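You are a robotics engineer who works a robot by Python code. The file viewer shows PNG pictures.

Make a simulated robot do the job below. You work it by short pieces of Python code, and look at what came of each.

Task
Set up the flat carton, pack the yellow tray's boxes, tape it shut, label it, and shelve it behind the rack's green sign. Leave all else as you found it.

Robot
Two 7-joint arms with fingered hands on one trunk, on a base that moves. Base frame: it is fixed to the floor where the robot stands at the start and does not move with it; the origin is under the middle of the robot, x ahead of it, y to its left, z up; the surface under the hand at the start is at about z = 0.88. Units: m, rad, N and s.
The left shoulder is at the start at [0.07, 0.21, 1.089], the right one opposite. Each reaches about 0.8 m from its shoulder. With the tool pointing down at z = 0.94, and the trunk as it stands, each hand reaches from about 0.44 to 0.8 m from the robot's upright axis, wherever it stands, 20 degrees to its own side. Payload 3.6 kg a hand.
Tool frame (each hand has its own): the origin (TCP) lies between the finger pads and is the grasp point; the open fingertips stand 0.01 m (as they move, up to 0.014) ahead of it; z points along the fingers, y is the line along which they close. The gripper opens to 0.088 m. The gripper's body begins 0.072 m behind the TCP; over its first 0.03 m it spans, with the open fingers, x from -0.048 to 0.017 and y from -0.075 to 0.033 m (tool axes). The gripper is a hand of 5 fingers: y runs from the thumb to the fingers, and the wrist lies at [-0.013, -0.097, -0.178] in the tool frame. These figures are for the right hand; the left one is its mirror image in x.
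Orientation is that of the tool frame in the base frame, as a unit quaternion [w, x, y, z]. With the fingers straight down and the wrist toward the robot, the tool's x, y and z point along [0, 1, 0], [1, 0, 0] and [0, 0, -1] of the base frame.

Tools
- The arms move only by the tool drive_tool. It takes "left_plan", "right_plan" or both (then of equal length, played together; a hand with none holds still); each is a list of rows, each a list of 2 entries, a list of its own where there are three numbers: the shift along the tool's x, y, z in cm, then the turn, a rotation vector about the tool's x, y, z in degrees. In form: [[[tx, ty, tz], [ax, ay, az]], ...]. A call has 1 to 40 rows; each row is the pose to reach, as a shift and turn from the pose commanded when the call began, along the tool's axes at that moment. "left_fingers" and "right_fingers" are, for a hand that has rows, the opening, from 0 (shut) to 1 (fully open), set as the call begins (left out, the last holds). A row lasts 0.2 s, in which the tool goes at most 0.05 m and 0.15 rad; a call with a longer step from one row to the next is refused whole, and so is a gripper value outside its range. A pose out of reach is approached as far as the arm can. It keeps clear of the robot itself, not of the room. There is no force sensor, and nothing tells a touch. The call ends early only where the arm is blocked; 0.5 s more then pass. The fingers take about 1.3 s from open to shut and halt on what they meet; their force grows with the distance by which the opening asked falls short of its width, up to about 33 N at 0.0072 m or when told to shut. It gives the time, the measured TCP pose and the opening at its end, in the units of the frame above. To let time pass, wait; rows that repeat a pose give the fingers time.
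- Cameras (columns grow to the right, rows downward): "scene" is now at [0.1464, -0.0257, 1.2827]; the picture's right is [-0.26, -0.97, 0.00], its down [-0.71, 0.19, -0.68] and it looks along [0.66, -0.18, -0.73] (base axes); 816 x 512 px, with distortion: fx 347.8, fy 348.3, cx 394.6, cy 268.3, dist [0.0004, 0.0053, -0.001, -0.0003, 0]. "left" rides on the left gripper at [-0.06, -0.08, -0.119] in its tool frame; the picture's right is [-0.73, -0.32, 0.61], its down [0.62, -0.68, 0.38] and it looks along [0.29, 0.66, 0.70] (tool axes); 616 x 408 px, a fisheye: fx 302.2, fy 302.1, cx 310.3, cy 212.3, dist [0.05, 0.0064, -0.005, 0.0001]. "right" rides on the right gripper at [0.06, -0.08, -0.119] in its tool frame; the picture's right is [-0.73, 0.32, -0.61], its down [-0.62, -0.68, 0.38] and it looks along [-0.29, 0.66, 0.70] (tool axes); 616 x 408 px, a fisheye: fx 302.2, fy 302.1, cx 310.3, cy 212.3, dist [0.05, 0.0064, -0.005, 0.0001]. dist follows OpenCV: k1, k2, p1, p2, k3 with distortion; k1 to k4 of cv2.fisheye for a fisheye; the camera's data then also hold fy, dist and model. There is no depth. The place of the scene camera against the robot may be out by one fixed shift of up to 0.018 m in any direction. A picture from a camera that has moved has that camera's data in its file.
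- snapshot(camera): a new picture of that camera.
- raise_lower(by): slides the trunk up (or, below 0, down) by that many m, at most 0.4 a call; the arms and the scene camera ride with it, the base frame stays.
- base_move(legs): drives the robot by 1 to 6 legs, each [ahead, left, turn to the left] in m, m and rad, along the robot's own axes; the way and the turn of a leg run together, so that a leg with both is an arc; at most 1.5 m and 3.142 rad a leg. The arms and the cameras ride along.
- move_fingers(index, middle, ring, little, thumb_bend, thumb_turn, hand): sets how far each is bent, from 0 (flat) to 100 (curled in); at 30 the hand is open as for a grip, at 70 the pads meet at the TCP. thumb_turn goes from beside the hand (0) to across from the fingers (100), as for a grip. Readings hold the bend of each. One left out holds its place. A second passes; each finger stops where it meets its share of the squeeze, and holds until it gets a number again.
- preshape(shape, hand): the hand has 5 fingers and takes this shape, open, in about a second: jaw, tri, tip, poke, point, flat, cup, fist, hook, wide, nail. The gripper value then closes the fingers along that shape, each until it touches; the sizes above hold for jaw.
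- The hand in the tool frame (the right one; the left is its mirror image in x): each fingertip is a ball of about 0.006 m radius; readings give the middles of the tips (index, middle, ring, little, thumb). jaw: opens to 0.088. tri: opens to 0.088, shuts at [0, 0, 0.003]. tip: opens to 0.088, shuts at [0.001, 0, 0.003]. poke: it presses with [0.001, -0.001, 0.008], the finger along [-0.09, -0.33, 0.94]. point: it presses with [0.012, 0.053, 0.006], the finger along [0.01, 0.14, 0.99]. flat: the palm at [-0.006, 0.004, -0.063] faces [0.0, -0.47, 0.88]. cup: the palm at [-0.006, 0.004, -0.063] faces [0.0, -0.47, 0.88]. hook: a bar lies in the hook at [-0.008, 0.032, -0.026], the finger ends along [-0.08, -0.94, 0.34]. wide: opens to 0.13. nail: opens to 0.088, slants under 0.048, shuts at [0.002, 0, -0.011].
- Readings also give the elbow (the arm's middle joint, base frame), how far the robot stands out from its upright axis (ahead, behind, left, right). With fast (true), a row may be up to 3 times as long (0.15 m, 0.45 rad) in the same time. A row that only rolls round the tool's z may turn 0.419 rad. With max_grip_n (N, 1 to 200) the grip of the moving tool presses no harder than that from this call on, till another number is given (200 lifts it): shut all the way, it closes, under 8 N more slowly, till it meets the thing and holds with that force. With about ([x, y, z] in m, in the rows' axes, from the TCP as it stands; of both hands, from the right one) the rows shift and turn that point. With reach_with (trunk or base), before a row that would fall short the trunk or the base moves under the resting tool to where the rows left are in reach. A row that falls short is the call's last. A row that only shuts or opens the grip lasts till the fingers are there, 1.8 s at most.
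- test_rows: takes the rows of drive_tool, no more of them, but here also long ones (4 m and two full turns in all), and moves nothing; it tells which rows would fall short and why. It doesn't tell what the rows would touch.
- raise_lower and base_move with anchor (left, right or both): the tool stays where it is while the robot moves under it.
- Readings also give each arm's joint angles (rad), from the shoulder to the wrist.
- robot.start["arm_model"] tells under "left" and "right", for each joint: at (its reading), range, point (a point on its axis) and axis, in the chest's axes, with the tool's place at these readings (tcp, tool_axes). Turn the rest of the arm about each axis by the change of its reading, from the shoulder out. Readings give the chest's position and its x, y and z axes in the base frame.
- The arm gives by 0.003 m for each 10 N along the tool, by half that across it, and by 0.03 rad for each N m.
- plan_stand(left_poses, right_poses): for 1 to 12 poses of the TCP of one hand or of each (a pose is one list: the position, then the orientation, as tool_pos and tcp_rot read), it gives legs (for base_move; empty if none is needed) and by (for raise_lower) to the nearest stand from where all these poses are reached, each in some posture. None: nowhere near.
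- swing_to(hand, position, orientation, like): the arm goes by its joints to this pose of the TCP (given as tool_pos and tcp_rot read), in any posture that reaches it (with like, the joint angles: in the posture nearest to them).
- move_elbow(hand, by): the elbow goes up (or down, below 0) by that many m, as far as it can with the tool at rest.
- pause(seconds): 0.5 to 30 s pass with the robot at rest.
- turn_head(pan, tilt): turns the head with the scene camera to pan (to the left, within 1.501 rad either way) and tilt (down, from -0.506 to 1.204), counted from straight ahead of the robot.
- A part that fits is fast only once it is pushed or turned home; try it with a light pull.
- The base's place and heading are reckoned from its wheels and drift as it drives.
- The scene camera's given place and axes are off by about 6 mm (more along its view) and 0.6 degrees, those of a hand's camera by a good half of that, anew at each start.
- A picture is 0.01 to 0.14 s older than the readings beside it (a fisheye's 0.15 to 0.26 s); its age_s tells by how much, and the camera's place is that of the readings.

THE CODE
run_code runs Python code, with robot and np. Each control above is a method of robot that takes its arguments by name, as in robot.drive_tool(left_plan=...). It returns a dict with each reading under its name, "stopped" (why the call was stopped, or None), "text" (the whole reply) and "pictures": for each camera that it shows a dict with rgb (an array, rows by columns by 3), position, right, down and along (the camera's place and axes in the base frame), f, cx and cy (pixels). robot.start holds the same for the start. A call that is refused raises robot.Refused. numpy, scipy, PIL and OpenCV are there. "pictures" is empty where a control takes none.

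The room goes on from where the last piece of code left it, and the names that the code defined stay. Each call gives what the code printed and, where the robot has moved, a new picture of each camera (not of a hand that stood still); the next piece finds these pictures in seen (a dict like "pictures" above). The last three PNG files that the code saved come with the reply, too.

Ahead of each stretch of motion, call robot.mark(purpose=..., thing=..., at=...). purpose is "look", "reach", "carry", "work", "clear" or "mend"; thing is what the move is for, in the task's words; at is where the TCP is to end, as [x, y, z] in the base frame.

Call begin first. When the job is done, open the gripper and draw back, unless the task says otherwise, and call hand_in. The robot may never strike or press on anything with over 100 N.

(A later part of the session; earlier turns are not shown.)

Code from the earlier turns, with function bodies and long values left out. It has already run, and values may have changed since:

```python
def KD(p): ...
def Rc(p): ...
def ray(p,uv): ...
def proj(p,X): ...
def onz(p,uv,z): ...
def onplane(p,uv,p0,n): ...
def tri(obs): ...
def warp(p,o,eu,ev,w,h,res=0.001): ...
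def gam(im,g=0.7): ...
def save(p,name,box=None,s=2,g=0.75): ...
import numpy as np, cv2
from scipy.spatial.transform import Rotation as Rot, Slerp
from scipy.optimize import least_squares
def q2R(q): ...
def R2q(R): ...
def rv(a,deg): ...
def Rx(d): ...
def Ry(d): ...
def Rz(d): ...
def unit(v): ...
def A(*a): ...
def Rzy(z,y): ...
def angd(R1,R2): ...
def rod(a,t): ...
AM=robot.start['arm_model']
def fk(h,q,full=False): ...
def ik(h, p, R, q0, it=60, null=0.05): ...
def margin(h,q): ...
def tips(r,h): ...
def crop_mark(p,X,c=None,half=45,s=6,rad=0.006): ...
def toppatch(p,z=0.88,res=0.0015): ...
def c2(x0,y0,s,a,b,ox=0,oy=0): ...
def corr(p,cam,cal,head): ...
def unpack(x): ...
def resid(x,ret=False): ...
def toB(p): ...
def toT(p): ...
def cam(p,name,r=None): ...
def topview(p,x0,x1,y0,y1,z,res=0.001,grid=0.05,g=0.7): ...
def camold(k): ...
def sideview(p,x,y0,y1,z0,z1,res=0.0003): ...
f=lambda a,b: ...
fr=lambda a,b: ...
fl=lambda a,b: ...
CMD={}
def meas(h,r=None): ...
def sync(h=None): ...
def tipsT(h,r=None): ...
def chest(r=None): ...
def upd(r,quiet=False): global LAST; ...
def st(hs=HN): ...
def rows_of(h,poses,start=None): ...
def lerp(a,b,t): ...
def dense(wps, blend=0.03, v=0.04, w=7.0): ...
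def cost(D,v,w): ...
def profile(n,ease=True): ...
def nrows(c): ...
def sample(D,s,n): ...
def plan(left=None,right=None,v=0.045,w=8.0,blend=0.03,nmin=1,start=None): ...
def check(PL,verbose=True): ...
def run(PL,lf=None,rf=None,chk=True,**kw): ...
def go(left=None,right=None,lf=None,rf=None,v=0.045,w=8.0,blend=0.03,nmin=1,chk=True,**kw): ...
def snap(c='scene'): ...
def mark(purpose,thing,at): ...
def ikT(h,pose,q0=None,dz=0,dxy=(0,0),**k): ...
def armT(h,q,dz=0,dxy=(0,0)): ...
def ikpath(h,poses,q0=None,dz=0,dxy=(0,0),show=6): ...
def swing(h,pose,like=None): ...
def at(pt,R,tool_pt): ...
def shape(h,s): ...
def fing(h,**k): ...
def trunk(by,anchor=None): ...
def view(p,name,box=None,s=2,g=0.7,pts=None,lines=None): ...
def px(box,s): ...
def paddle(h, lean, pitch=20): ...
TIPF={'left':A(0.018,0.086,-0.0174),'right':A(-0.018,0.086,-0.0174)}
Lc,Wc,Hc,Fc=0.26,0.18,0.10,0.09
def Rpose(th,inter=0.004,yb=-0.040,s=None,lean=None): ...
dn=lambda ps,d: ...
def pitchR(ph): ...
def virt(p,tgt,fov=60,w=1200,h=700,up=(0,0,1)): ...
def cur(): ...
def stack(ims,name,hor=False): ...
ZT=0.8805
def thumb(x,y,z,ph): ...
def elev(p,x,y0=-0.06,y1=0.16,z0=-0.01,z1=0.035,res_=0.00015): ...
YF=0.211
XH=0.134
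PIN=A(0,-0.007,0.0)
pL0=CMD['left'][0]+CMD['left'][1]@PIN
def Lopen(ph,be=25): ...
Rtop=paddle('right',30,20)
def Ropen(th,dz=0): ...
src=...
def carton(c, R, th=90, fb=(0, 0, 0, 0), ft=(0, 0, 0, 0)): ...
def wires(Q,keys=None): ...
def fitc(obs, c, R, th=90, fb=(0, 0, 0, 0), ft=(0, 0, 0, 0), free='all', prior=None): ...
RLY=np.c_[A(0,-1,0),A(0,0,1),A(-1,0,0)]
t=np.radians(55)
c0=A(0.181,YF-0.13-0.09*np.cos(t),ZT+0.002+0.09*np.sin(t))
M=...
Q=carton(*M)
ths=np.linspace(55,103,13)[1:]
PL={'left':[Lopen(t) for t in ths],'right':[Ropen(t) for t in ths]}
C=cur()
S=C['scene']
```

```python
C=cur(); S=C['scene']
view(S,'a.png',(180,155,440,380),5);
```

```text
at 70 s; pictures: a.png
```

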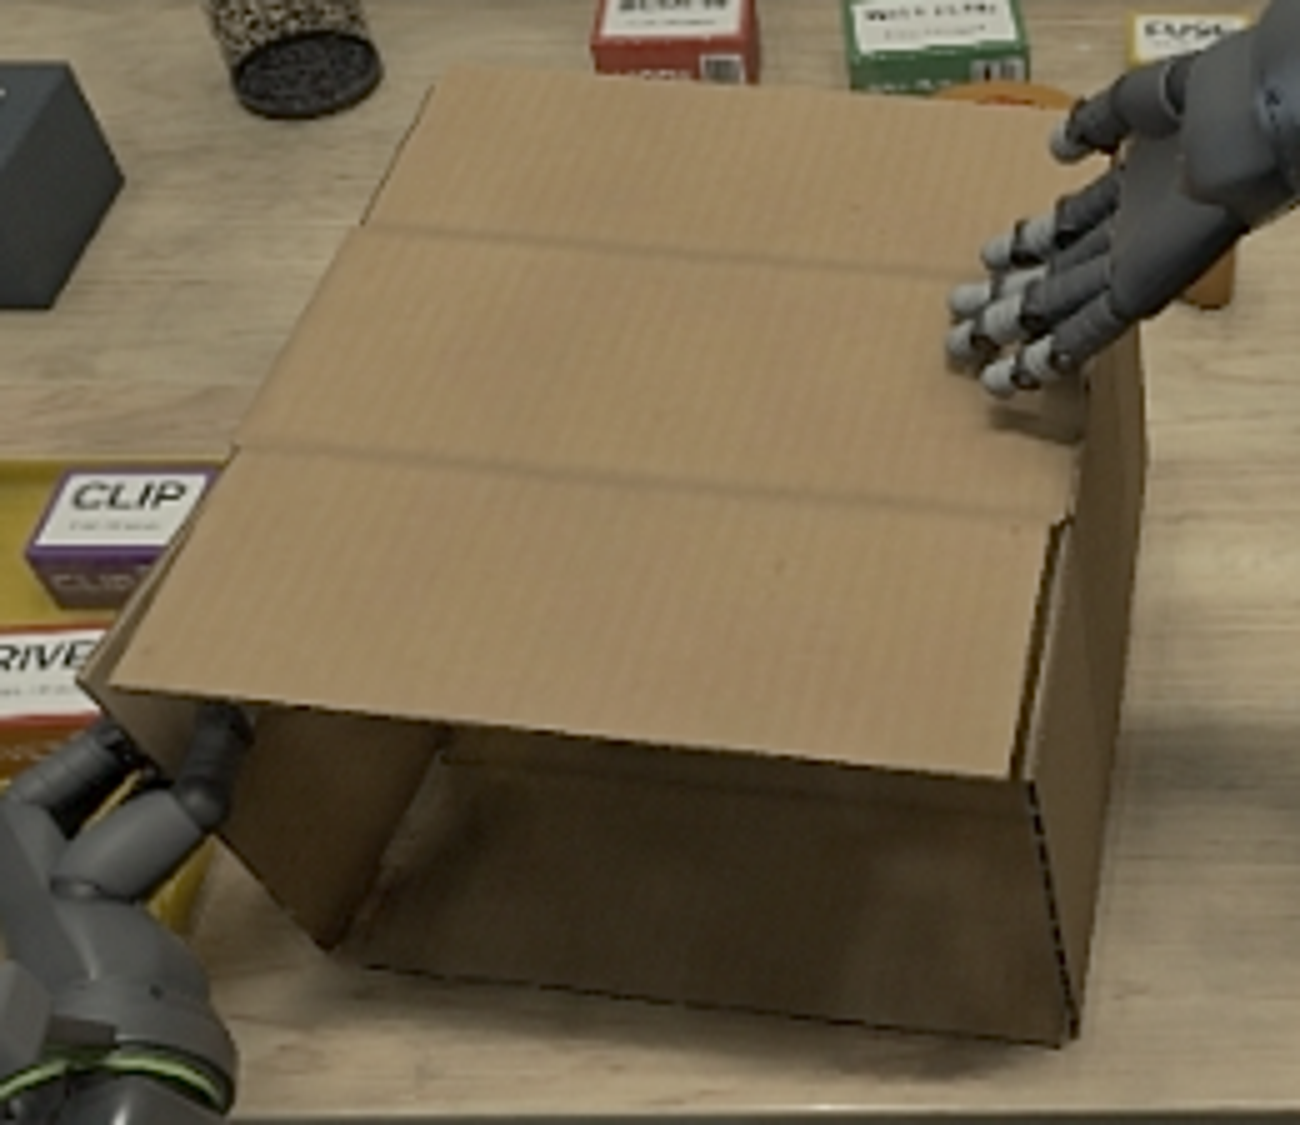

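```python
f=px((180,155),5); t=np.radians(103)
c0=A(0.181,YF-0.13-0.09*np.cos(t),ZT+0.002+0.09*np.sin(t))
obs=[(S,'b2',2,f(108,686)),(S,'b2',3,f(1008,777)),(S,'t2',2,f(447,67)),(S,'w2',2,f(235,445)),(S,'w2',3,f(1070,520)),(S,'w2',1,f(357,226)),
(S,'b0',2,f(1060,1047)),(S,'b1',3,f(1076,1036)),(S,'b1',2,f(1033,780)),(S,'b3',3,f(78,680)),(S,'b3',2,f(332,950)),
(C['right'],'t2',3,(296,13)),(C['right'],'t2',2,(189,188)),(C['right'],'b2',2,(333,346)),(C['right'],'t1',3,(399,4)),(C['right'],'t1',2,(309,11)),(C['left'],'b3',3,(387,188))]
M=fitc(obs,c0,RLY,103,(0,0,0,-20))
Q=carton(*M); print({k:np.round(Q[k],3) for k in('w0','b1','b3')})
stack([view(S,None,(180,155,440,380),3,lines=wires(Q)),view(C['right'],None,(170,0,560,360),2,lines=wires(Q))],'a.png',True);
```

```text
c [0.171  0.1068 0.9815] rot [-1.5 -4.1 -8.1] th 92.6 fb [ 3. -2. -2. -7.] ft [ 0.  1. -3.  0.] res [-1.3  0.1 -0.9  0.1  0.3 -0.2 -0.4  1.5 -1.8  0.8 -0.5  2.  -0.8  0.1  0.1  1.3 -0.1  0.5 -1.1  1.  -1.7  1.   0.2 -2.3 -1.4 -0.8  1.3  0.2  0.4
 -1.6 -1.4  0.   0.4  0.3]
{'w0': array([[ 0.244,  0.222,  0.893],
       [ 0.208, -0.036,  0.898],
       [ 0.109, -0.022,  0.891],
       [ 0.146,  0.236,  0.886]]), 'b1': array([[ 0.112, -0.022,  0.894],
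       [ 0.101, -0.009,  1.067],
       [ 0.011,  0.   ,  1.061],
       [ 0.022, -0.013,  0.888]]), 'b3': array([[0.138, 0.249, 1.062],
       [0.149, 0.235, 0.889],
       [0.062, 0.259, 0.881],
       [0.051, 0.272, 1.055]])}
at 70 s; pictures: a.png
```

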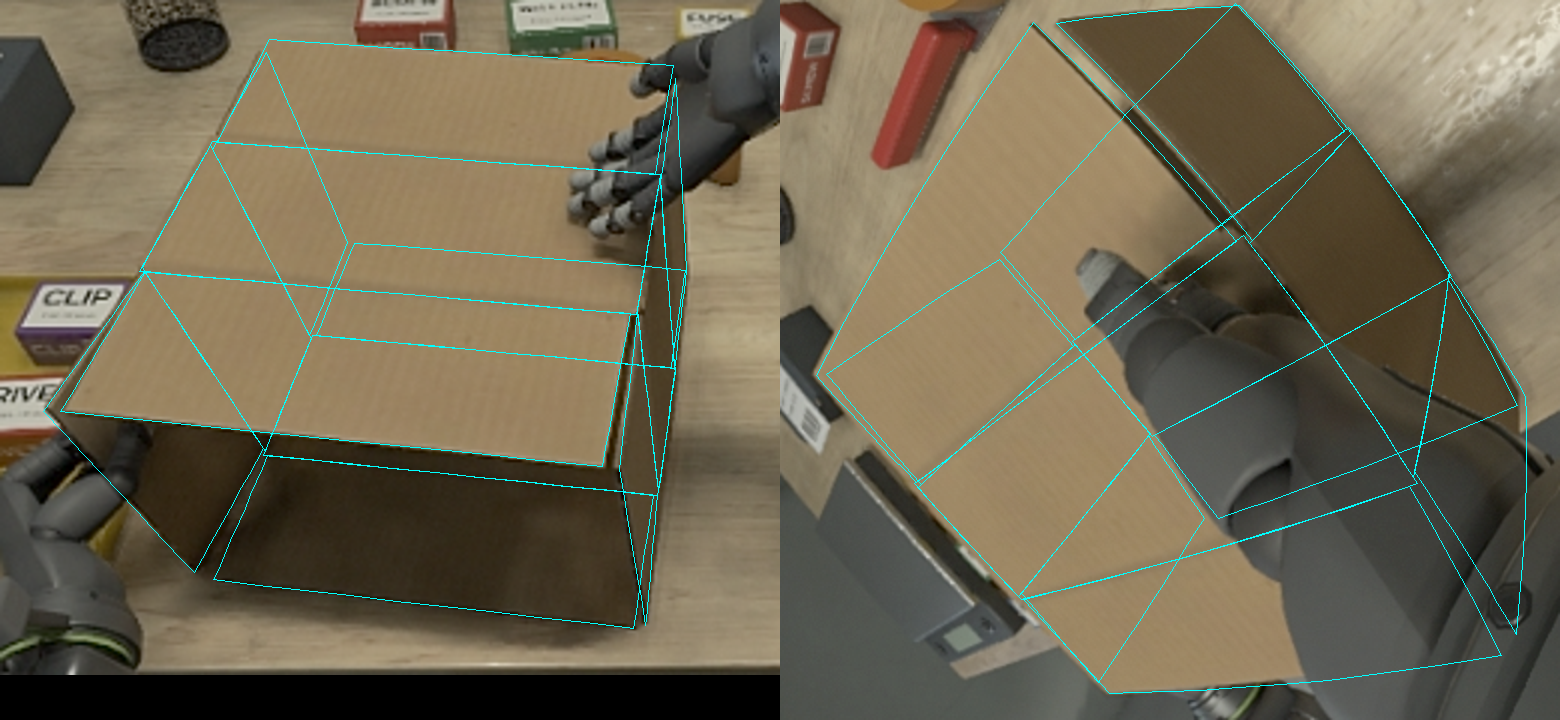

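```python
Lrel=at(A(0.094,0.243,1.002),Rx(-88)@pitchR(17),PIN)
Rapp=Rzy([1,0,0],[0,1,0])
Rmid=(A(0.10,-0.10,1.16),Rx(0)@lerp(CMD['right'],(0,Rapp),0.25)[1])
Rpre=(A(-0.035,-0.02,1.002),Rapp)
print(angd(CMD['right'][1],Rapp))
PL=plan(left=[Lrel],right=[dn(CMD['right'],(0,-0.015,0.025))],v=0.02,w=4); check(PL)
mark('clear','flat carton',PL['right'][-1][0]); run(PL); shape('right','jaw'); st()
PL=plan(right=[(A(0.03,-0.09,1.16),lerp(CMD['right'],Rpre,0.45)[1]),(A(-0.06,-0.04,1.03),lerp(CMD['right'],Rpre,0.9)[1]),Rpre],blend=0.05); check(PL); ikpath('right',PL['right'],show=5);
```

```text
124.32094302958416
5 rows: every row is in reach
left p [0.0961 0.2508 1.0024] err mm [0.1 1.1 0.2] deg [-0.5 -0.1 -0.1] w 0.0 bend [72.0, 73.0, 72.0, 73.0, 60.0, 100.0] 
   q [-0.337, 0.175, -0.115, 2.086, -1.216, -0.564, 2.845] elbow [-0.391  0.265  0.973]
right p [0.1727 0.0186 1.1817] err mm [-1.   0.7  1. ] deg [-0.1 -0.1 -0. ] w 0.0833 bend [31.0, 28.0, 27.0, 29.0, 32.0, 89.0] 
   q [1.114, 0.606, -0.972, 1.749, 1.489, -0.949, 2.506] elbow [-0.081 -0.365  1.165]
chest [-0.3884  0.0058  1.2682] t 72.9
17 rows: right hand would fall short: row 11, 12 (row 11: joint 4 at its end (1 is at the shoulder); short by 0.024 m and 0.14 rad; another posture of the arm reaches the last pose; with reach_with the robot looks for a place from which the rows are in reach)
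0 [ 1.08  0.66 -0.97  1.8   1.52 -0.9   2.56] err 0.0 0.0 m 0.44 el [-0.09 -0.38  1.16] wr [ 0.09 -0.17  1.25]
3 [ 0.44  0.42 -0.26  2.12  1.29 -1.25  2.79] err 0.0 0.0 m 0.16 el [-0.18 -0.32  1.02] wr [ 0.02 -0.21  1.21]
6 [ 0.07  0.19  0.08  2.39  1.28 -1.39  3.  ] err 0.0 0.2 m 0.0 el [-0.27 -0.26  0.97] wr [-0.07 -0.25  1.18]
9 [-0.28 -0.21  0.16  2.51  1.18 -1.41  3.  ] err 0.001 0.9 m 0.0 el [-0.38 -0.14  0.97] wr [-0.14 -0.22  1.12]
12 [-0.67 -0.34  0.01  2.5   1.19 -1.14  2.99] err 0.0 0.0 m 0.01 el [-0.48 -0.1   1.02] wr [-0.2  -0.18  1.06]
15 [-0.81 -0.4  -0.13  2.36  1.22 -0.88  3.  ] err 0.003 2.8 m 0.0 el [-0.51 -0.08  1.05] wr [-0.22 -0.13  1.02]
16 [-0.8  -0.4  -0.15  2.32  1.22 -0.84  3.  ] err 0.005 4.7 m 0.0 el [-0.5  -0.08  1.05] wr [-0.22 -0.12  1.01]
at 73 s; pictures: scene, right, left
```

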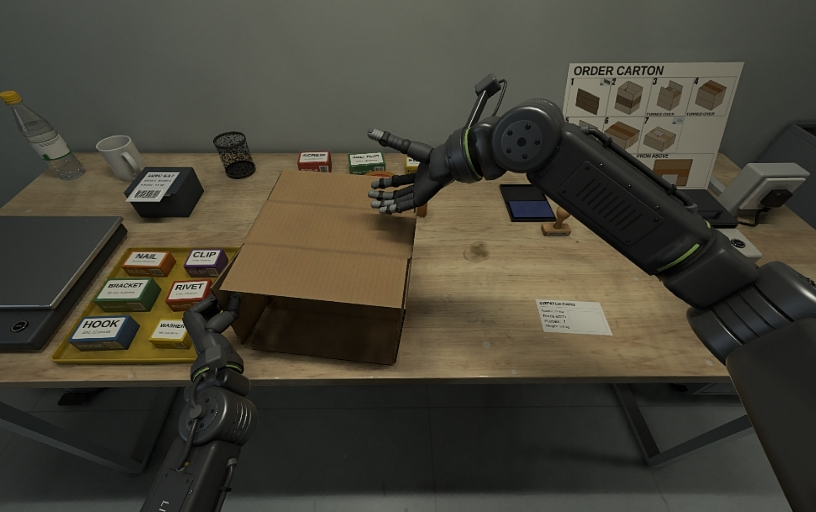

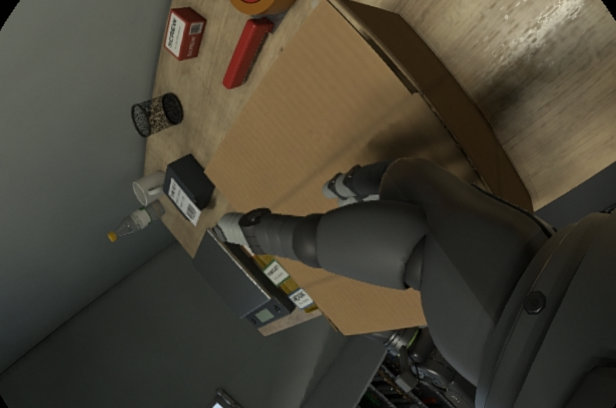

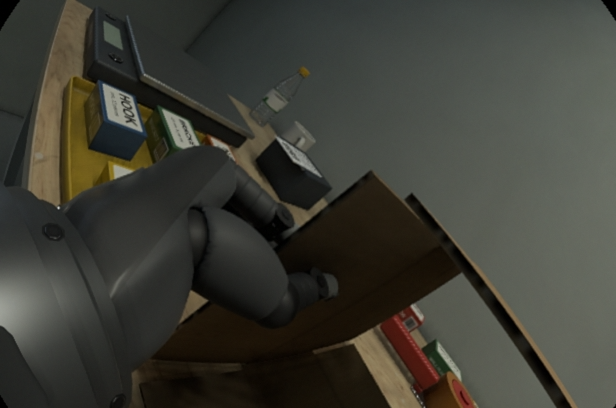

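```python
rng=np.random.default_rng(0)
def allik(h,pose,dz=0,dxy=(0,0),n=25,verbose=True):
    m=AM[h]; S_=[]
    for _ in range(n):
        q0=np.array([rng.uniform(-0.5,2),rng.uniform(0,1.3),rng.uniform(-1.8,0.3),rng.uniform(1,2.3),rng.uniform(-2.5,2.5),rng.choice([-1,1])*rng.uniform(.3,1.2),rng.uniform(-2.7,2.7)])
        q,e,a=ikT(h,pose,q0,dz,dxy,it=70)
        if e<0.002 and a<0.5: S_.append(q)
    out={}
    for q in S_:
        key=(q[5]>0,q[1]>1.57,q[4]>0,q[6]>0)
        if key not in out or margin(h,q)>margin(h,out[key]): out[key]=q
    if verbose:
        for q in out.values(): print('   ',np.round(q,2),'m',round(margin(h,q),2),'el',np.round(armT(h,q,dz,dxy)[3],2))
    return list(out.values())
# standing poses, carton centre y=0
for be in (10,20,30):
  for pit in (90,70):
    RLs=Ry(pit)@Rx(-90)@pitchR(be); print('left thumb inside',be,pit); allik('left',(A(0.2,0.15,1.115),RLs),dz=0.13)
print('right thumb outside lying'); allik('right',(A(0.05,-0.02,1.0),Rapp))
print('right thumb outside standing'); allik('right',(A(0.2,-0.13,1.115),Ry(90)@Rapp),dz=0.13);
```

```text
left thumb inside 10 90
    [ 1.81  0.15 -2.39  1.17  1.83 -1.35  2.45] m 0.07 el [-0.02  0.24  1.45]
    [ 1.81  0.15 -2.39  1.17 -1.31  1.35 -0.69] m 0.07 el [-0.02  0.24  1.45]
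left thumb inside 10 70
    [ 1.78  0.32 -2.25  1.53  1.32 -1.32  2.94] m 0.06 el [-0.02  0.29  1.44]
    [ 1.82  0.3  -2.3   1.53 -1.78  1.28 -0.19] m 0.14 el [-0.02  0.28  1.45]
left thumb inside 20 90
    [ 1.79  0.29 -2.28  1.23 -1.33  1.28 -0.73] m 0.14 el [-0.02  0.28  1.45]
    [ 1.79  0.29 -2.28  1.23  1.81 -1.28  2.41] m 0.14 el [-0.02  0.28  1.45]
left thumb inside 20 70
    [ 1.76  0.46 -2.17  1.59 -1.87  1.2  -0.27] m 0.21 el [-0.03  0.33  1.44]
    [ 1.67  0.51 -2.03  1.59  1.19 -1.3   2.84] m 0.12 el [-0.04  0.34  1.41]
left thumb inside 30 90
    [ 1.77  0.4  -2.21  1.27 -1.29  1.19 -0.8 ] m 0.23 el [-0.03  0.31  1.44]
    [ 1.77  0.4  -2.21  1.27  1.85 -1.19  2.34] m 0.22 el [-0.03  0.31  1.44]
left thumb inside 30 70
    [ 1.64  0.62 -1.98  1.63 -1.93  1.15 -0.39] m 0.27 el [-0.05  0.37  1.41]
    [ 1.53  0.65 -1.82  1.63  1.14 -1.24  2.71] m 0.18 el [-0.06  0.38  1.38]
right thumb outside lying
    [-0.05  0.52 -0.77  2.16  2.48  0.3   2.55] m 0.36 el [-0.32 -0.34  0.99]
    [ 0.48  0.75 -1.38  2.16 -1.04 -0.7   0.1 ] m 0.36 el [-0.21 -0.39  1.06]
    [-0.19  0.36 -0.59  2.16  0.01 -0.23 -1.4 ] m 0.36 el [-0.36 -0.3   0.98]
    [-0.36  0.   -0.32  2.16 -2.21  0.45  0.58] m 0.36 el [-0.41 -0.2   0.97]
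    [ 0.05  0.59 -0.89  2.16 -0.85 -0.38 -0.34] m 0.36 el [-0.29 -0.36  1.  ]
    [ 1.2   0.63 -2.19  2.16  2.17  1.21 -2.66] m 0.21 el [-0.09 -0.37  1.16]
right thumb outside standing
    [ 1.32  0.54 -1.46  1.05  2.   -1.18 -1.23] m 0.23 el [-0.05 -0.34  1.33]
    [ 1.48  0.53 -1.78  1.05 -0.87  1.06  1.82] m 0.35 el [-0.05 -0.34  1.37]
    [ 1.76 -0.31  2.45  1.05 -1.65 -1.37 -2.26] m 0.04 el [-0.03 -0.13  1.43]
at 73 s; pictures: none, as the robot has not moved
```

```python
C=cur(); S=C['scene']
obs=[(S,'b2',2,(220,289)),(S,'b2',3,(402,307)),(S,'t2',2,(282,170.5)),(S,'w2',2,(245,243)),(S,'w2',3,(410,258)),(S,'b0',2,(392,364)),(S,'b1',3,(396,361.5)),(S,'b3',3,(213,285)),(S,'b3',2,(243,349)),
(C['right'],'t2',2,(205,169)),(C['right'],'b2',2,(344,335)),(C['right'],'w2',0,(414,94)),(C['left'],'b3',3,(371,171)),(C['left'],'b2',2,(413,195))]
M=fitc(obs,A(0.175,0.09,0.973),Rz(-7)@RLY,88,(0,0,0,-10),prior={14:1,12:1})
Q=carton(*M); print({k:np.round(Q[k],3) for k in('w0','b1','b3')})
stack([view(S,None,(190,155,450,380),3,lines=wires(Q)),view(C['right'],None,(170,0,560,360),2,lines=wires(Q))],'a.png',True);
```

```text
c [0.1741 0.0921 0.9798] rot [-2.  -1.5 -0.4] th 84.4 fb [ -1.  -1.  -2. -10.] ft [ 0.  0. -2.  0.] res [-1.   0.7 -0.3 -2.4  1.4  0.2 -1.7  1.3 -0.  -2.4  0.9 -0.1  0.  -0.1 -3.5  3.3 -0.2 -3.6  0.5  1.5  1.2 -1.3  2.6 -3.5  0.9  0.6 -1.2 -1.4]
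{'w0': array([[ 0.244,  0.22 ,  0.887],
       [ 0.21 , -0.038,  0.896],
       [ 0.111, -0.025,  0.893],
       [ 0.145,  0.233,  0.884]]), 'b1': array([[ 0.114, -0.025,  0.896],
       [ 0.107, -0.036,  1.069],
       [ 0.018, -0.026,  1.067],
       [ 0.025, -0.016,  0.893]]), 'b3': array([[0.141, 0.222, 1.061],
       [0.148, 0.232, 0.887],
       [0.061, 0.258, 0.886],
       [0.055, 0.248, 1.059]])}
at 73 s; pictures: a.png
```

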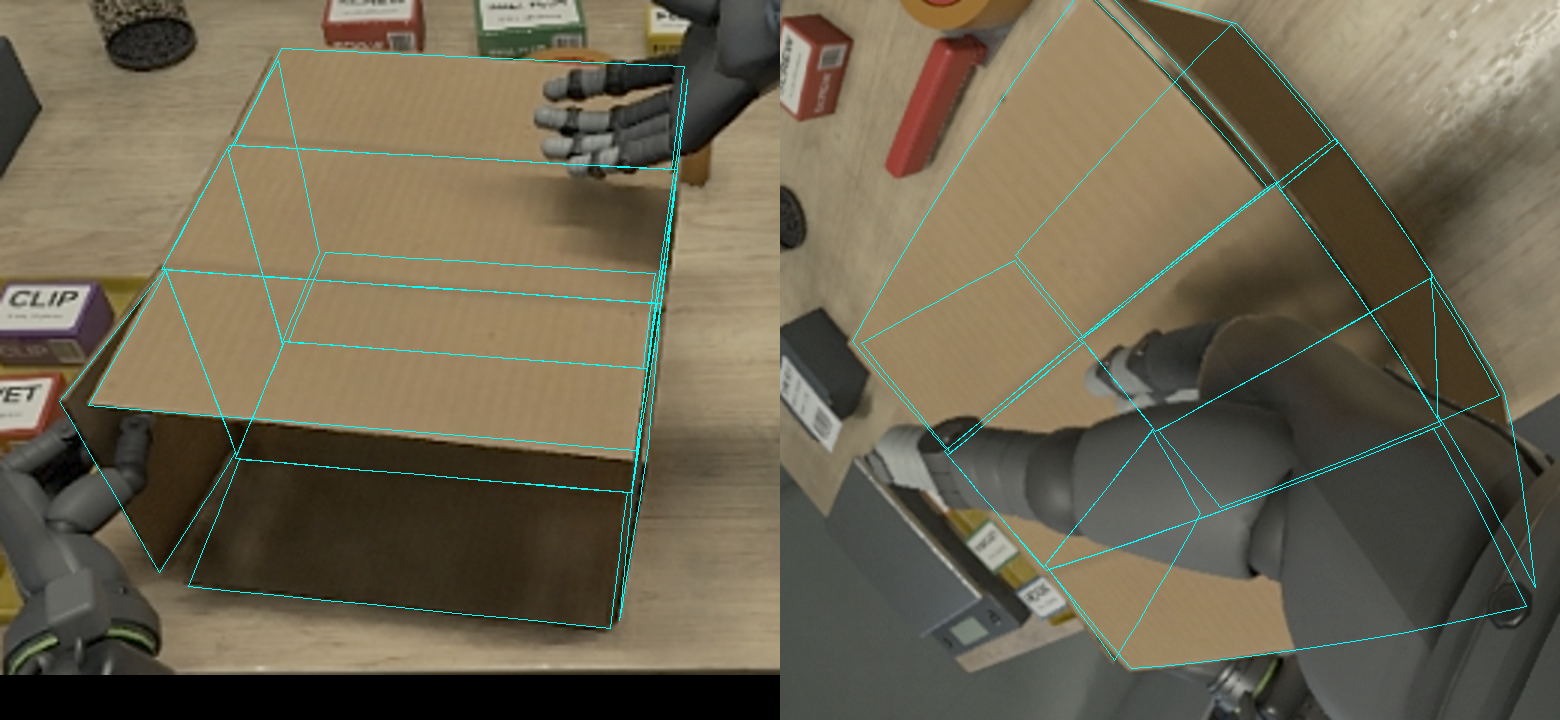

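```python
RRg=Rz(10)@Rx(93.5)@pitchR(0)
Rgrip=at(A(0.069,-0.036,1.011),RRg,PIN)
Rpre=(Rgrip[0]-0.085*RRg[:,2]*0+A(-0.085,0.004,0),RRg)
print(angd(CMD['right'][1],RRg))
mid=lambda t:lerp(CMD['right'],Rpre,t)[1]
PLr=plan(right=[(A(0.06,-0.07,1.19),mid(0.4)),(A(-0.045,-0.06,1.13),mid(0.8)),dn(Rpre,(-0.02,0,0.02)),Rgrip],blend=0.05); check(PLr); o_=ikpath('right',PLr['right'],show=5)
def standpath(Lp,Rp,end,n=14,psi=90,lift=0.012):
    pl,pr=Lp[0]+Lp[1]@PIN,Rp[0]+Rp[1]@PIN; c=(pl+pr)/2; d=unit(pl-pr)
    ax=np.cross(d,[0,1,0]); fix=ax/np.linalg.norm(ax)*np.arcsin(np.linalg.norm(ax))
    out={'left':[],'right':[]}
    for t in profile(n):
        ps=psi*t; R=Ry(ps)@Rot.from_rotvec(fix*min(1,2*t)).as_matrix()
        z=ZT+0.119*np.cos(np.radians(ps))+0.237*np.sin(np.radians(ps))+lift*np.sin(np.pi*min(t*1.0,1))**0.5+0.004
        cc=A(c[0]+(end[0]-c[0])*t,c[1]+(end[1]-c[1])*t,z)
        for h,P_ in(('left',Lp),('right',Rp)): out[h].append((cc+R@(P_[0]-c),R@P_[1]))
    return out
SP=standpath(CMD['left'],Rgrip,(0.215,0.0))
check({'left':SP['left']})
for dz in(0.0,0.13):
    print(dz); ikpath('left',SP['left'],dz=dz,show=7); ikpath('right',SP['right'],q0=o_[-1][0],dz=dz,show=7)
```

```text
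97.23693358639188
16 rows: right hand would fall short: row 5, 6, 7, 8, 9, 10, 11, 12, 13, 14, 15, 16 (row 5: joint 6, 7 at its end (1 is at the shoulder); short by 0.01 m and 0.052 rad; another posture of the arm reaches the last pose; with reach_with the robot looks for a place from which the rows are in reach)
0 [ 0.96  0.56 -0.76  1.85  1.29 -1.11  2.56] err 0.0 0.0 m 0.3 el [-0.09 -0.35  1.13] wr [ 0.08 -0.16  1.26]
3 [ 0.82  0.7  -0.69  2.34  0.83 -1.37  2.91] err 0.0 0.0 m 0.04 el [-0.13 -0.39  1.12] wr [-0.04 -0.16  1.28]
6 [ 0.75  0.73 -0.91  2.51  0.24 -1.41  3.  ] err 0.051 10.0 m 0.0 el [-0.15 -0.39  1.1 ] wr [-0.1  -0.13  1.23]
9 [-0.49 -0.15 -0.86  2.51 -1.13 -1.13  2.14] err 0.063 8.2 m 0.0 el [-0.45 -0.13  1.  ] wr [-0.22 -0.02  1.15]
12 [-0.36  0.01 -0.89  2.12 -1.69 -1.25  2.86] err 0.0 0.0 m 0.14 el [-0.41 -0.18  0.98] wr [-0.21  0.02  1.03]
15 [ 0.02  0.08 -0.92  1.87 -1.42 -1.41  2.94] err 0.0 0.0 m 0.0 el [-0.3  -0.21  0.96] wr [-0.12  0.02  1.  ]
14 rows: left hand would fall short: row 5, 6, 7, 8, 9, 10, 11, 12, 13, 14 (row 5: the arm would meet the robot's body; short by 0.011 m and 0.052 rad; another posture of the arm reaches the last pose; with reach_with the robot looks for a place from which the rows are in reach)
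0.0
0 [-0.32 -0.1   0.03  2.16 -0.84 -0.43  2.23] err 0.0 0.0 m 0.3 el [-0.39  0.19  0.97] wr [-0.1   0.2   1.02]
2 [-0.1  -0.   -0.11  2.34 -0.59 -1.05  1.87] err 0.0 0.0 m 0.17 el [-0.32  0.21  0.96] wr [-0.08  0.18  1.12]
4 [ 0.21 -0.36 -0.03  2.33 -0.68 -1.4   1.34] err 0.0 0.0 m 0.02 el [-0.23  0.11  0.99] wr [-0.04  0.16  1.21]
6 [ 0.51 -0.4   0.05  2.18 -0.95 -1.41  1.08] err 0.073 18.7 m 0.0 el [-0.16  0.1   1.04] wr [0.01 0.16 1.27]
8 [ 0.81 -0.4   0.21  1.96 -1.26 -1.41  0.89] err 0.167 32.9 m 0.0 el [-0.09  0.1   1.09] wr [0.06 0.18 1.33]
10 [ 1.06 -0.4   0.47  1.74 -1.56 -1.41  0.8 ] err 0.255 37.6 m 0.0 el [-0.06  0.11  1.15] wr [0.1  0.23 1.36]
12 [ 1.26 -0.4   0.82  1.58 -1.79 -1.41  0.81] err 0.313 34.4 m 0.0 el [-0.04  0.11  1.2 ] wr [0.13 0.3  1.35]
13 [ 1.31 -0.4   0.94  1.54 -1.84 -1.41  0.84] err 0.321 32.8 m 0.0 el [-0.03  0.11  1.21] wr [0.14 0.31 1.34]
0 [-0.26 -0.27 -0.58  1.95 -1.61 -0.94  2.73] err 0.0 0.0 m 0.13 el [-0.37 -0.11  0.98] wr [-0.12  0.02  1.04]
2 [-0.05 -0.3  -0.58  2.14 -1.17 -1.24  2.15] err 0.0 0.0 m 0.1 el [-0.31 -0.1   0.98] wr [-0.08 -0.    1.14]
4 [ 0.18 -0.4  -0.41  2.15 -1.02 -1.41  1.72] err 0.019 7.8 m 0.0 el [-0.24 -0.08  1.  ] wr [-0.04 -0.04  1.21]
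6 [ 0.48 -0.4  -0.18  2.05 -1.08 -1.41  1.38] err 0.097 27.7 m 0.0 el [-0.17 -0.08  1.03] wr [ 0.02 -0.08  1.26]
8 [ 0.82 -0.4   0.11  1.87 -1.38 -1.41  1.08] err 0.216 43.7 m 0.0 el [-0.09 -0.09  1.1 ] wr [ 0.07 -0.14  1.33]
10 [ 1.13 -0.4   0.5   1.72 -1.71 -1.41  0.91] err 0.318 45.9 m 0.0 el [-0.05 -0.1   1.17] wr [ 0.09 -0.24  1.38]
12 [ 2.18 -0.4   2.57  1.18 -2.77 -1.18  1.6 ] err 0.082 9.2 m 0.0 el [-0.07 -0.1   1.41] wr [ 0.2  -0.18  1.34]
13 [ 2.11 -0.4   2.57  1.07 -2.79 -1.26  1.61] err 0.06 6.7 m 0.0 el [-0.06 -0.1   1.4 ] wr [ 0.22 -0.16  1.33]
0.13
0 [-0.23 -0.4   0.37  1.7  -0.46  0.18  1.68] err 0.0 0.0 m 0.0 el [-0.36  0.11  1.11] wr [-0.1   0.2   1.02]
2 [-0.25 -0.03 -0.08  2.   -0.86 -0.65  2.24] err 0.0 0.0 m 0.37 el [-0.37  0.21  1.09] wr [-0.08  0.18  1.12]
4 [-0.06 -0.06 -0.14  2.13 -0.64 -1.14  1.83] err 0.0 0.0 m 0.28 el [-0.31  0.19  1.09] wr [-0.04  0.16  1.21]
6 [ 0.18 -0.36 -0.02  2.08 -0.75 -1.39  1.42] err 0.0 0.0 m 0.02 el [-0.24  0.11  1.12] wr [0.01 0.14 1.28]
8 [ 0.43 -0.4   0.12  1.89 -0.93 -1.41  1.21] err 0.063 13.0 m 0.0 el [-0.17  0.1   1.15] wr [0.06 0.15 1.31]
10 [ 0.69 -0.4   0.33  1.64 -1.16 -1.41  1.09] err 0.144 21.9 m 0.0 el [-0.12  0.1   1.2 ] wr [0.13 0.18 1.34]
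12 [ 0.93 -0.4   0.64  1.36 -1.4  -1.41  1.09] err 0.201 21.8 m 0.0 el [-0.07  0.11  1.24] wr [0.18 0.23 1.33]
13 [ 0.99 -0.4   0.75  1.27 -1.46 -1.41  1.11] err 0.204 20.3 m 0.0 el [-0.07  0.11  1.26] wr [0.19 0.23 1.33]
0 [-0.09 -0.02 -0.74  1.54 -1.56 -1.19  3.  ] err 0.006 11.8 m 0.0 el [-0.33 -0.18  1.09] wr [-0.12  0.01  1.04]
2 [-0.17 -0.21 -0.5   1.84 -1.3  -1.01  2.58] err 0.0 0.0 m 0.2 el [-0.35 -0.13  1.1 ] wr [-0.08 -0.    1.14]
4 [ 0.02 -0.23 -0.46  1.98 -0.93 -1.32  2.11] err 0.0 0.0 m 0.09 el [-0.29 -0.12  1.1 ] wr [-0.04 -0.03  1.22]
6 [ 0.19 -0.4  -0.21  1.95 -0.88 -1.41  1.71] err 0.021 5.8 m 0.0 el [-0.24 -0.08  1.13] wr [ 0.01 -0.06  1.28]
8 [ 0.45 -0.4   0.02  1.81 -0.99 -1.41  1.43] err 0.101 20.7 m 0.0 el [-0.17 -0.09  1.16] wr [ 0.07 -0.11  1.31]
10 [ 0.74 -0.4   0.36  1.61 -1.24 -1.41  1.22] err 0.197 28.8 m 0.0 el [-0.11 -0.1   1.21] wr [ 0.13 -0.19  1.35]
12 [ 1.02 -0.4   0.81  1.37 -1.5  -1.41  1.17] err 0.246 25.1 m 0.0 el [-0.06 -0.11  1.26] wr [ 0.17 -0.26  1.35]
13 [ 1.11 -0.4   0.98  1.28 -1.58 -1.41  1.2 ] err 0.238 22.1 m 0.0 el [-0.05 -0.11  1.28] wr [ 0.18 -0.28  1.33]
at 73 s; pictures: scene
```

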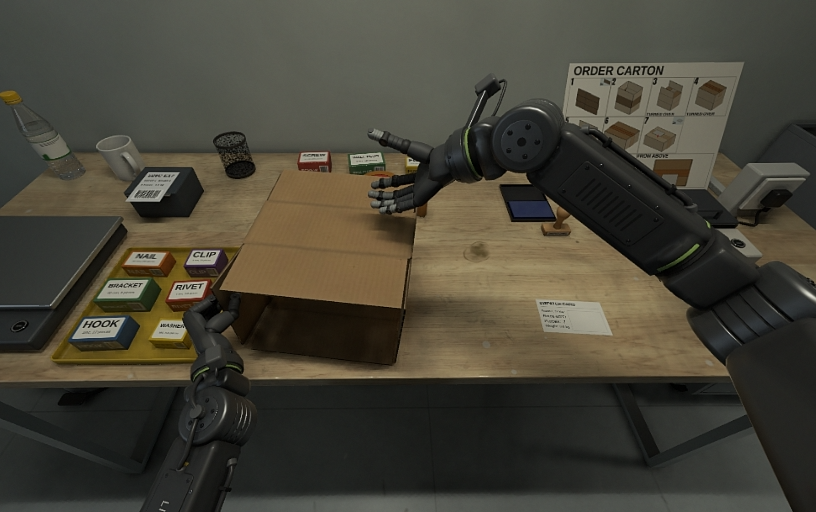

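```python
JAW={'right':np.array([[0.005,0.049,0.002],[-0.009,0.05,0.003],[-0.023,0.05,0],[-0.036,0.048,-0.016],[0,-0.05,0.001]])}; JAW['left']=JAW['right']*A(-1,1,1)
print(tipsT('right'))
Rr=CMD['right'][1]; lowi=np.argmin((JAW['right']@Rr.T)[:,2]); print(lowi,JAW['right']@Rr.T)
Rpress=at(A(0.165,0.003,1.0745),Rr,JAW['right'][lowi])
Lob=at(A(0.094,0.247,1.058),Rx(-96)@pitchR(15),PIN)
PL=plan(left=[Lob],right=[Rpress],v=0.014,w=3); check(PL)
mark('work','flat carton',Lob[0]); run(PL); st()
C={k:snap(k) for k in('scene','right','left')}
view(C['scene'],'a.png',(180,140,440,380),4.5);
```

```text
[[0.1928 0.0206 1.1379]
 [0.1808 0.0236 1.1287]
 [0.1672 0.0221 1.1235]
 [0.1508 0.0084 1.1223]
 [0.1667 0.0197 1.2258]]
3 [[ 0.0198  0.0015 -0.0451]
 [ 0.0071  0.0049 -0.0502]
 [-0.0065  0.0043 -0.0545]
 [-0.0219 -0.0092 -0.0574]
 [-0.0149  0.0006  0.0477]]
5 rows: every row is in reach
left p [0.095  0.2566 1.0579] err mm [-0.8  2.8  0.6] deg [-0.1 -0.3 -0.2] w 0.0 bend [72.0, 73.0, 72.0, 72.0, 60.0, 100.0] 
   q [-0.29, 0.213, -0.129, 2.258, -0.904, -0.744, 2.641] elbow [-0.375  0.277  0.972]
right p [0.186  0.0132 1.1351] err mm [-0.9  1.   3.2] deg [ 0.   0.1 -0.1] w 0.0813 bend [32.0, 32.0, 33.0, 37.0, 34.0, 97.0] 
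   q [1.03, 0.593, -0.983, 1.672, 1.497, -0.894, 2.381] elbow [-0.089 -0.36   1.143]
chest [-0.39    0.0048  1.2681] t 74.6
at 76 s; pictures: scene, right, left, a.png
```

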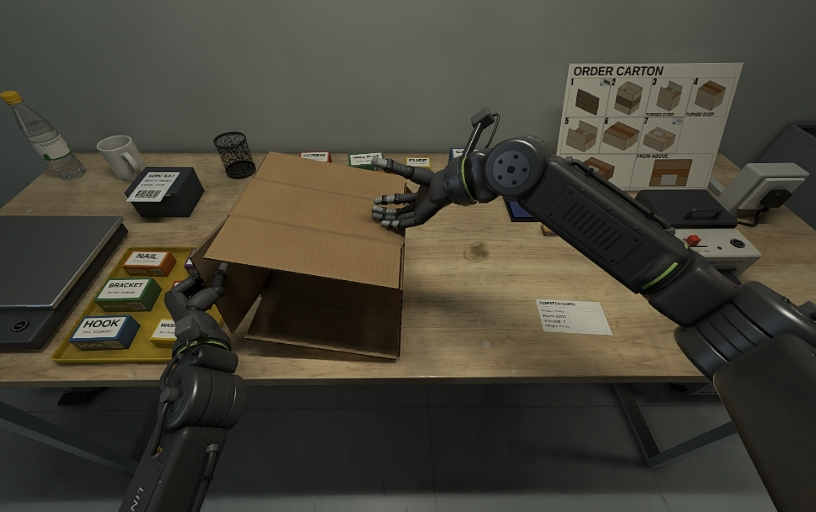

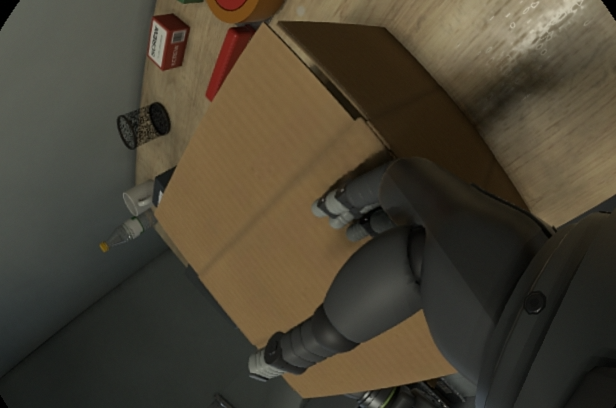

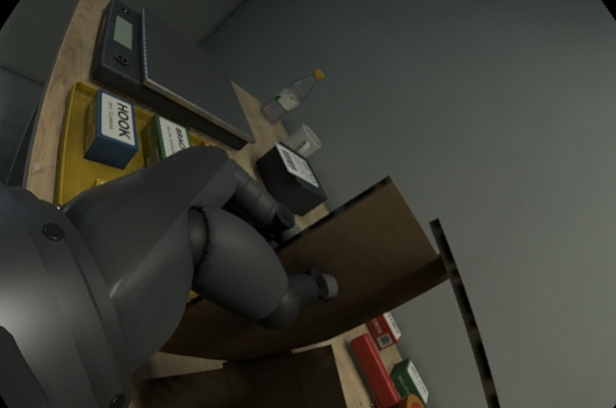

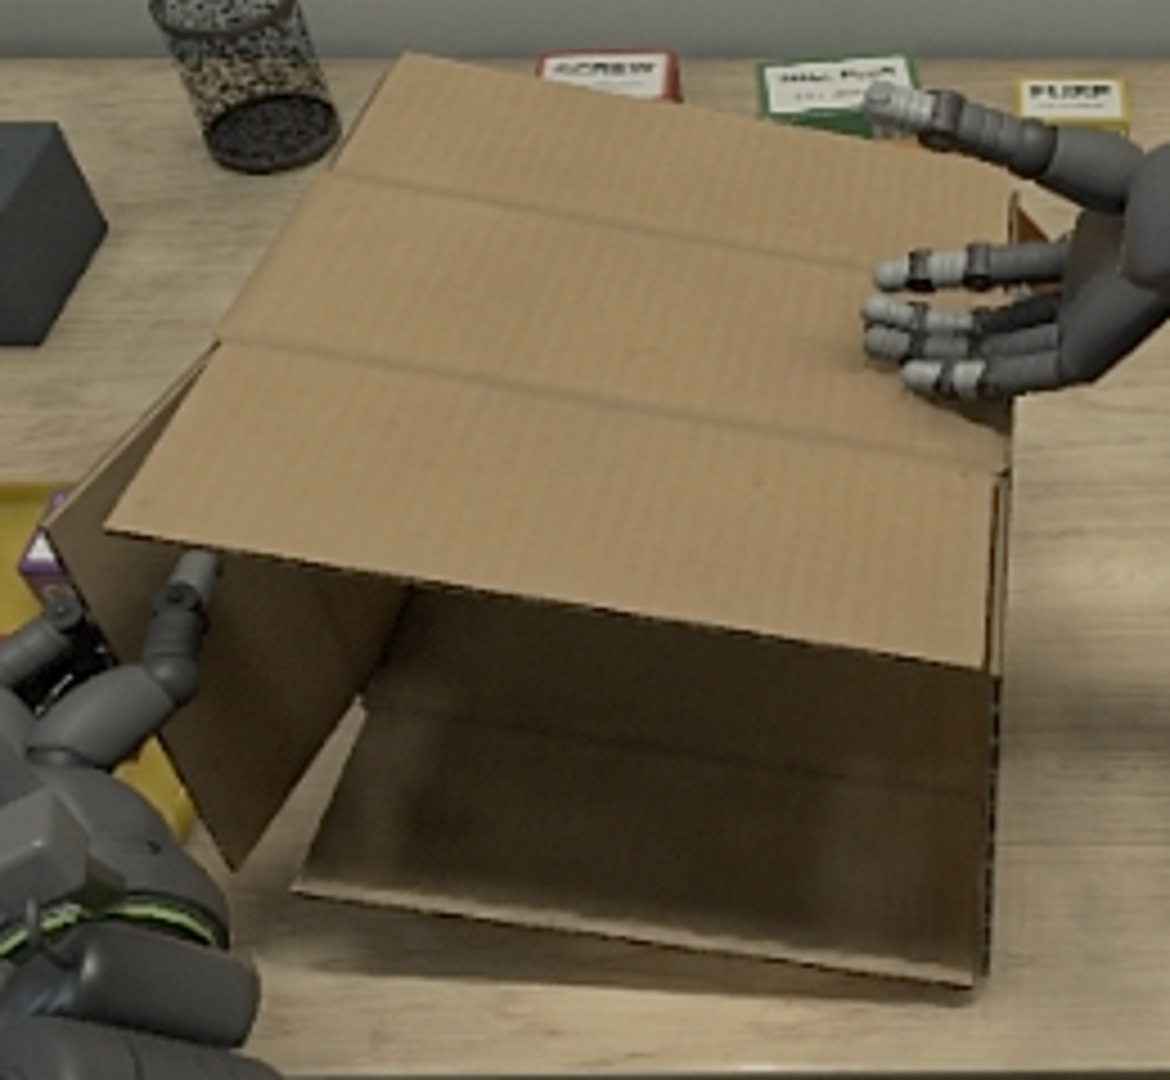

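```python
f=px((180,140),4.5); S=C['scene']
obs=[(S,'b2',2,f(104,528)),(S,'b2',3,f(981,669)),(S,'t2',2,f(407,52)),(S,'w2',2,f(219,340)),(S,'w2',3,f(1008,472)),(S,'w2',1,f(329,171)),(S,'b0',2,f(971,988)),(S,'b0',3,f(291,888)),(S,'b1',3,f(988,975)),(S,'b1',2,f(999,676)),(S,'b3',3,f(44,528)),(S,'b3',2,f(232,871)),(S,'w0',3,f(360,700)),
(C['right'],'t2',2,(155,209)),(C['right'],'t2',3,(266,22)),(C['right'],'b2',2,(303,398)),(C['right'],'t1',3,(386,27)),(C['right'],'t1',2,(278,21)),(C['left'],'b3',3,(390,177)),(C['left'],'b2',2,(433,221))]
M=fitc(obs,A(0.175,0.09,1.0),Rx(10)@RLY,104,(0,0,0,-15))
Q=carton(*M); print({k:np.round(Q[k],3) for k in('w0','w2','b3')})
```

```text
c [0.1794 0.0996 1.0009] rot [-0.8  3.4 -4.2] th 99.0 fb [  1.  -1.  -1. -13.] ft [-0.  0. -1.  0.] res [-0.3  0.7  0.3  0.6  0.7  2.1  0.   0.8 -0.7  1.1 -0.5  2.2  0.6 -0.1 -0.2  0.3 -0.2  1.3  0.1  0.2 -1.6 -0.6 -0.2  0.1  0.9  0.9 -0.4  3.3  0.7
 -2.3 -1.9 -2.3 -0.9 -0.2 -1.1 -1.   0.5  0.4  0.1 -0.7]
{'w0': array([[ 0.234,  0.224,  0.928],
       [ 0.213, -0.032,  0.888],
       [ 0.114, -0.024,  0.894],
       [ 0.135,  0.232,  0.934]]), 'w2': array([[ 0.224, -0.033,  1.067],
       [ 0.245,  0.223,  1.108],
       [ 0.146,  0.231,  1.114],
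       [ 0.124, -0.025,  1.073]]), 'b3': array([[0.148, 0.23 , 1.111],
       [0.138, 0.231, 0.937],
       [0.052, 0.258, 0.942],
       [0.063, 0.257, 1.116]])}
at 76 s; pictures: none, as the robot has not moved
```

```python
Lob2=at(A(0.094,0.261,1.057),Rx(-104)@pitchR(15),PIN)
PL=plan(left=[Lob2],right=[dn(CMD['right'],(0,0.021,0.001))],v=0.01,w=3); check(PL)
mark('work','flat carton',Lob2[0]); run(PL); st(); Sob=snap()
Ldn=at(A(0.094,0.247,1.004),Rx(-93)@pitchR(12),PIN)
PL=plan(left=[Ldn],right=[dn(CMD['right'],(-0.02,-0.02,0.04))],v=0.02,w=4); check(PL); run(PL)
mark('clear','flat carton',Ldn[0]); run({'left':[dn(Ldn,(-0.002,-0.004,0))]*3},lf=0.5); st()
S=snap()
stack([view(Sob,None,(170,140,430,380),3.2),view(S,None,(180,140,440,380),3.2)],'a.png',True);
```

```text
3 rows: every row is in reach
left p [0.0974 0.2699 1.055 ] err mm [ 1.6  2.3 -0.4] deg [-0.1 -0.3 -0.1] w 0.0 bend [72.0, 73.0, 72.0, 72.0, 60.0, 100.0] 
   q [-0.295, 0.216, -0.082, 2.271, -0.773, -0.747, 2.679] elbow [-0.376  0.281  0.97 ]
right p [0.1876 0.035  1.138 ] err mm [0.7 1.8 5.1] deg [0.3 0.2 0.1] w 0.0815 bend [31.0, 30.0, 30.0, 30.0, 34.0, 97.0] 
   q [1.047, 0.539, -0.998, 1.653, 1.456, -0.888, 2.426] elbow [-0.08  -0.345  1.143]
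chest [-0.3879  0.0057  1.2681] t 79.5
3 rows: every row is in reach
left p [0.0936 0.2514 1.0032] err mm [ 0.2  1.5 -0.4] deg [-0.1  0.1 -0.3] w 0.0417 bend [54.0, 54.0, 53.0, 53.0, 49.0, 100.0] 
   q [-0.333, 0.079, -0.112, 2.094, -1.227, -0.614, 2.836] elbow [-0.393  0.238  0.972]
right p [0.1677 0.0136 1.173 ] err mm [0.8 0.3 0.1] deg [-0.1  0.   0. ] w 0.0815 bend [31.0, 30.0, 30.0, 29.0, 34.0, 97.0] 
   q [1.091, 0.634, -0.977, 1.784, 1.484, -0.932, 2.51] elbow [-0.087 -0.373  1.162]
chest [-0.3873  0.0053  1.2686] t 83.6
at 84 s; pictures: scene, right, left, a.png
```

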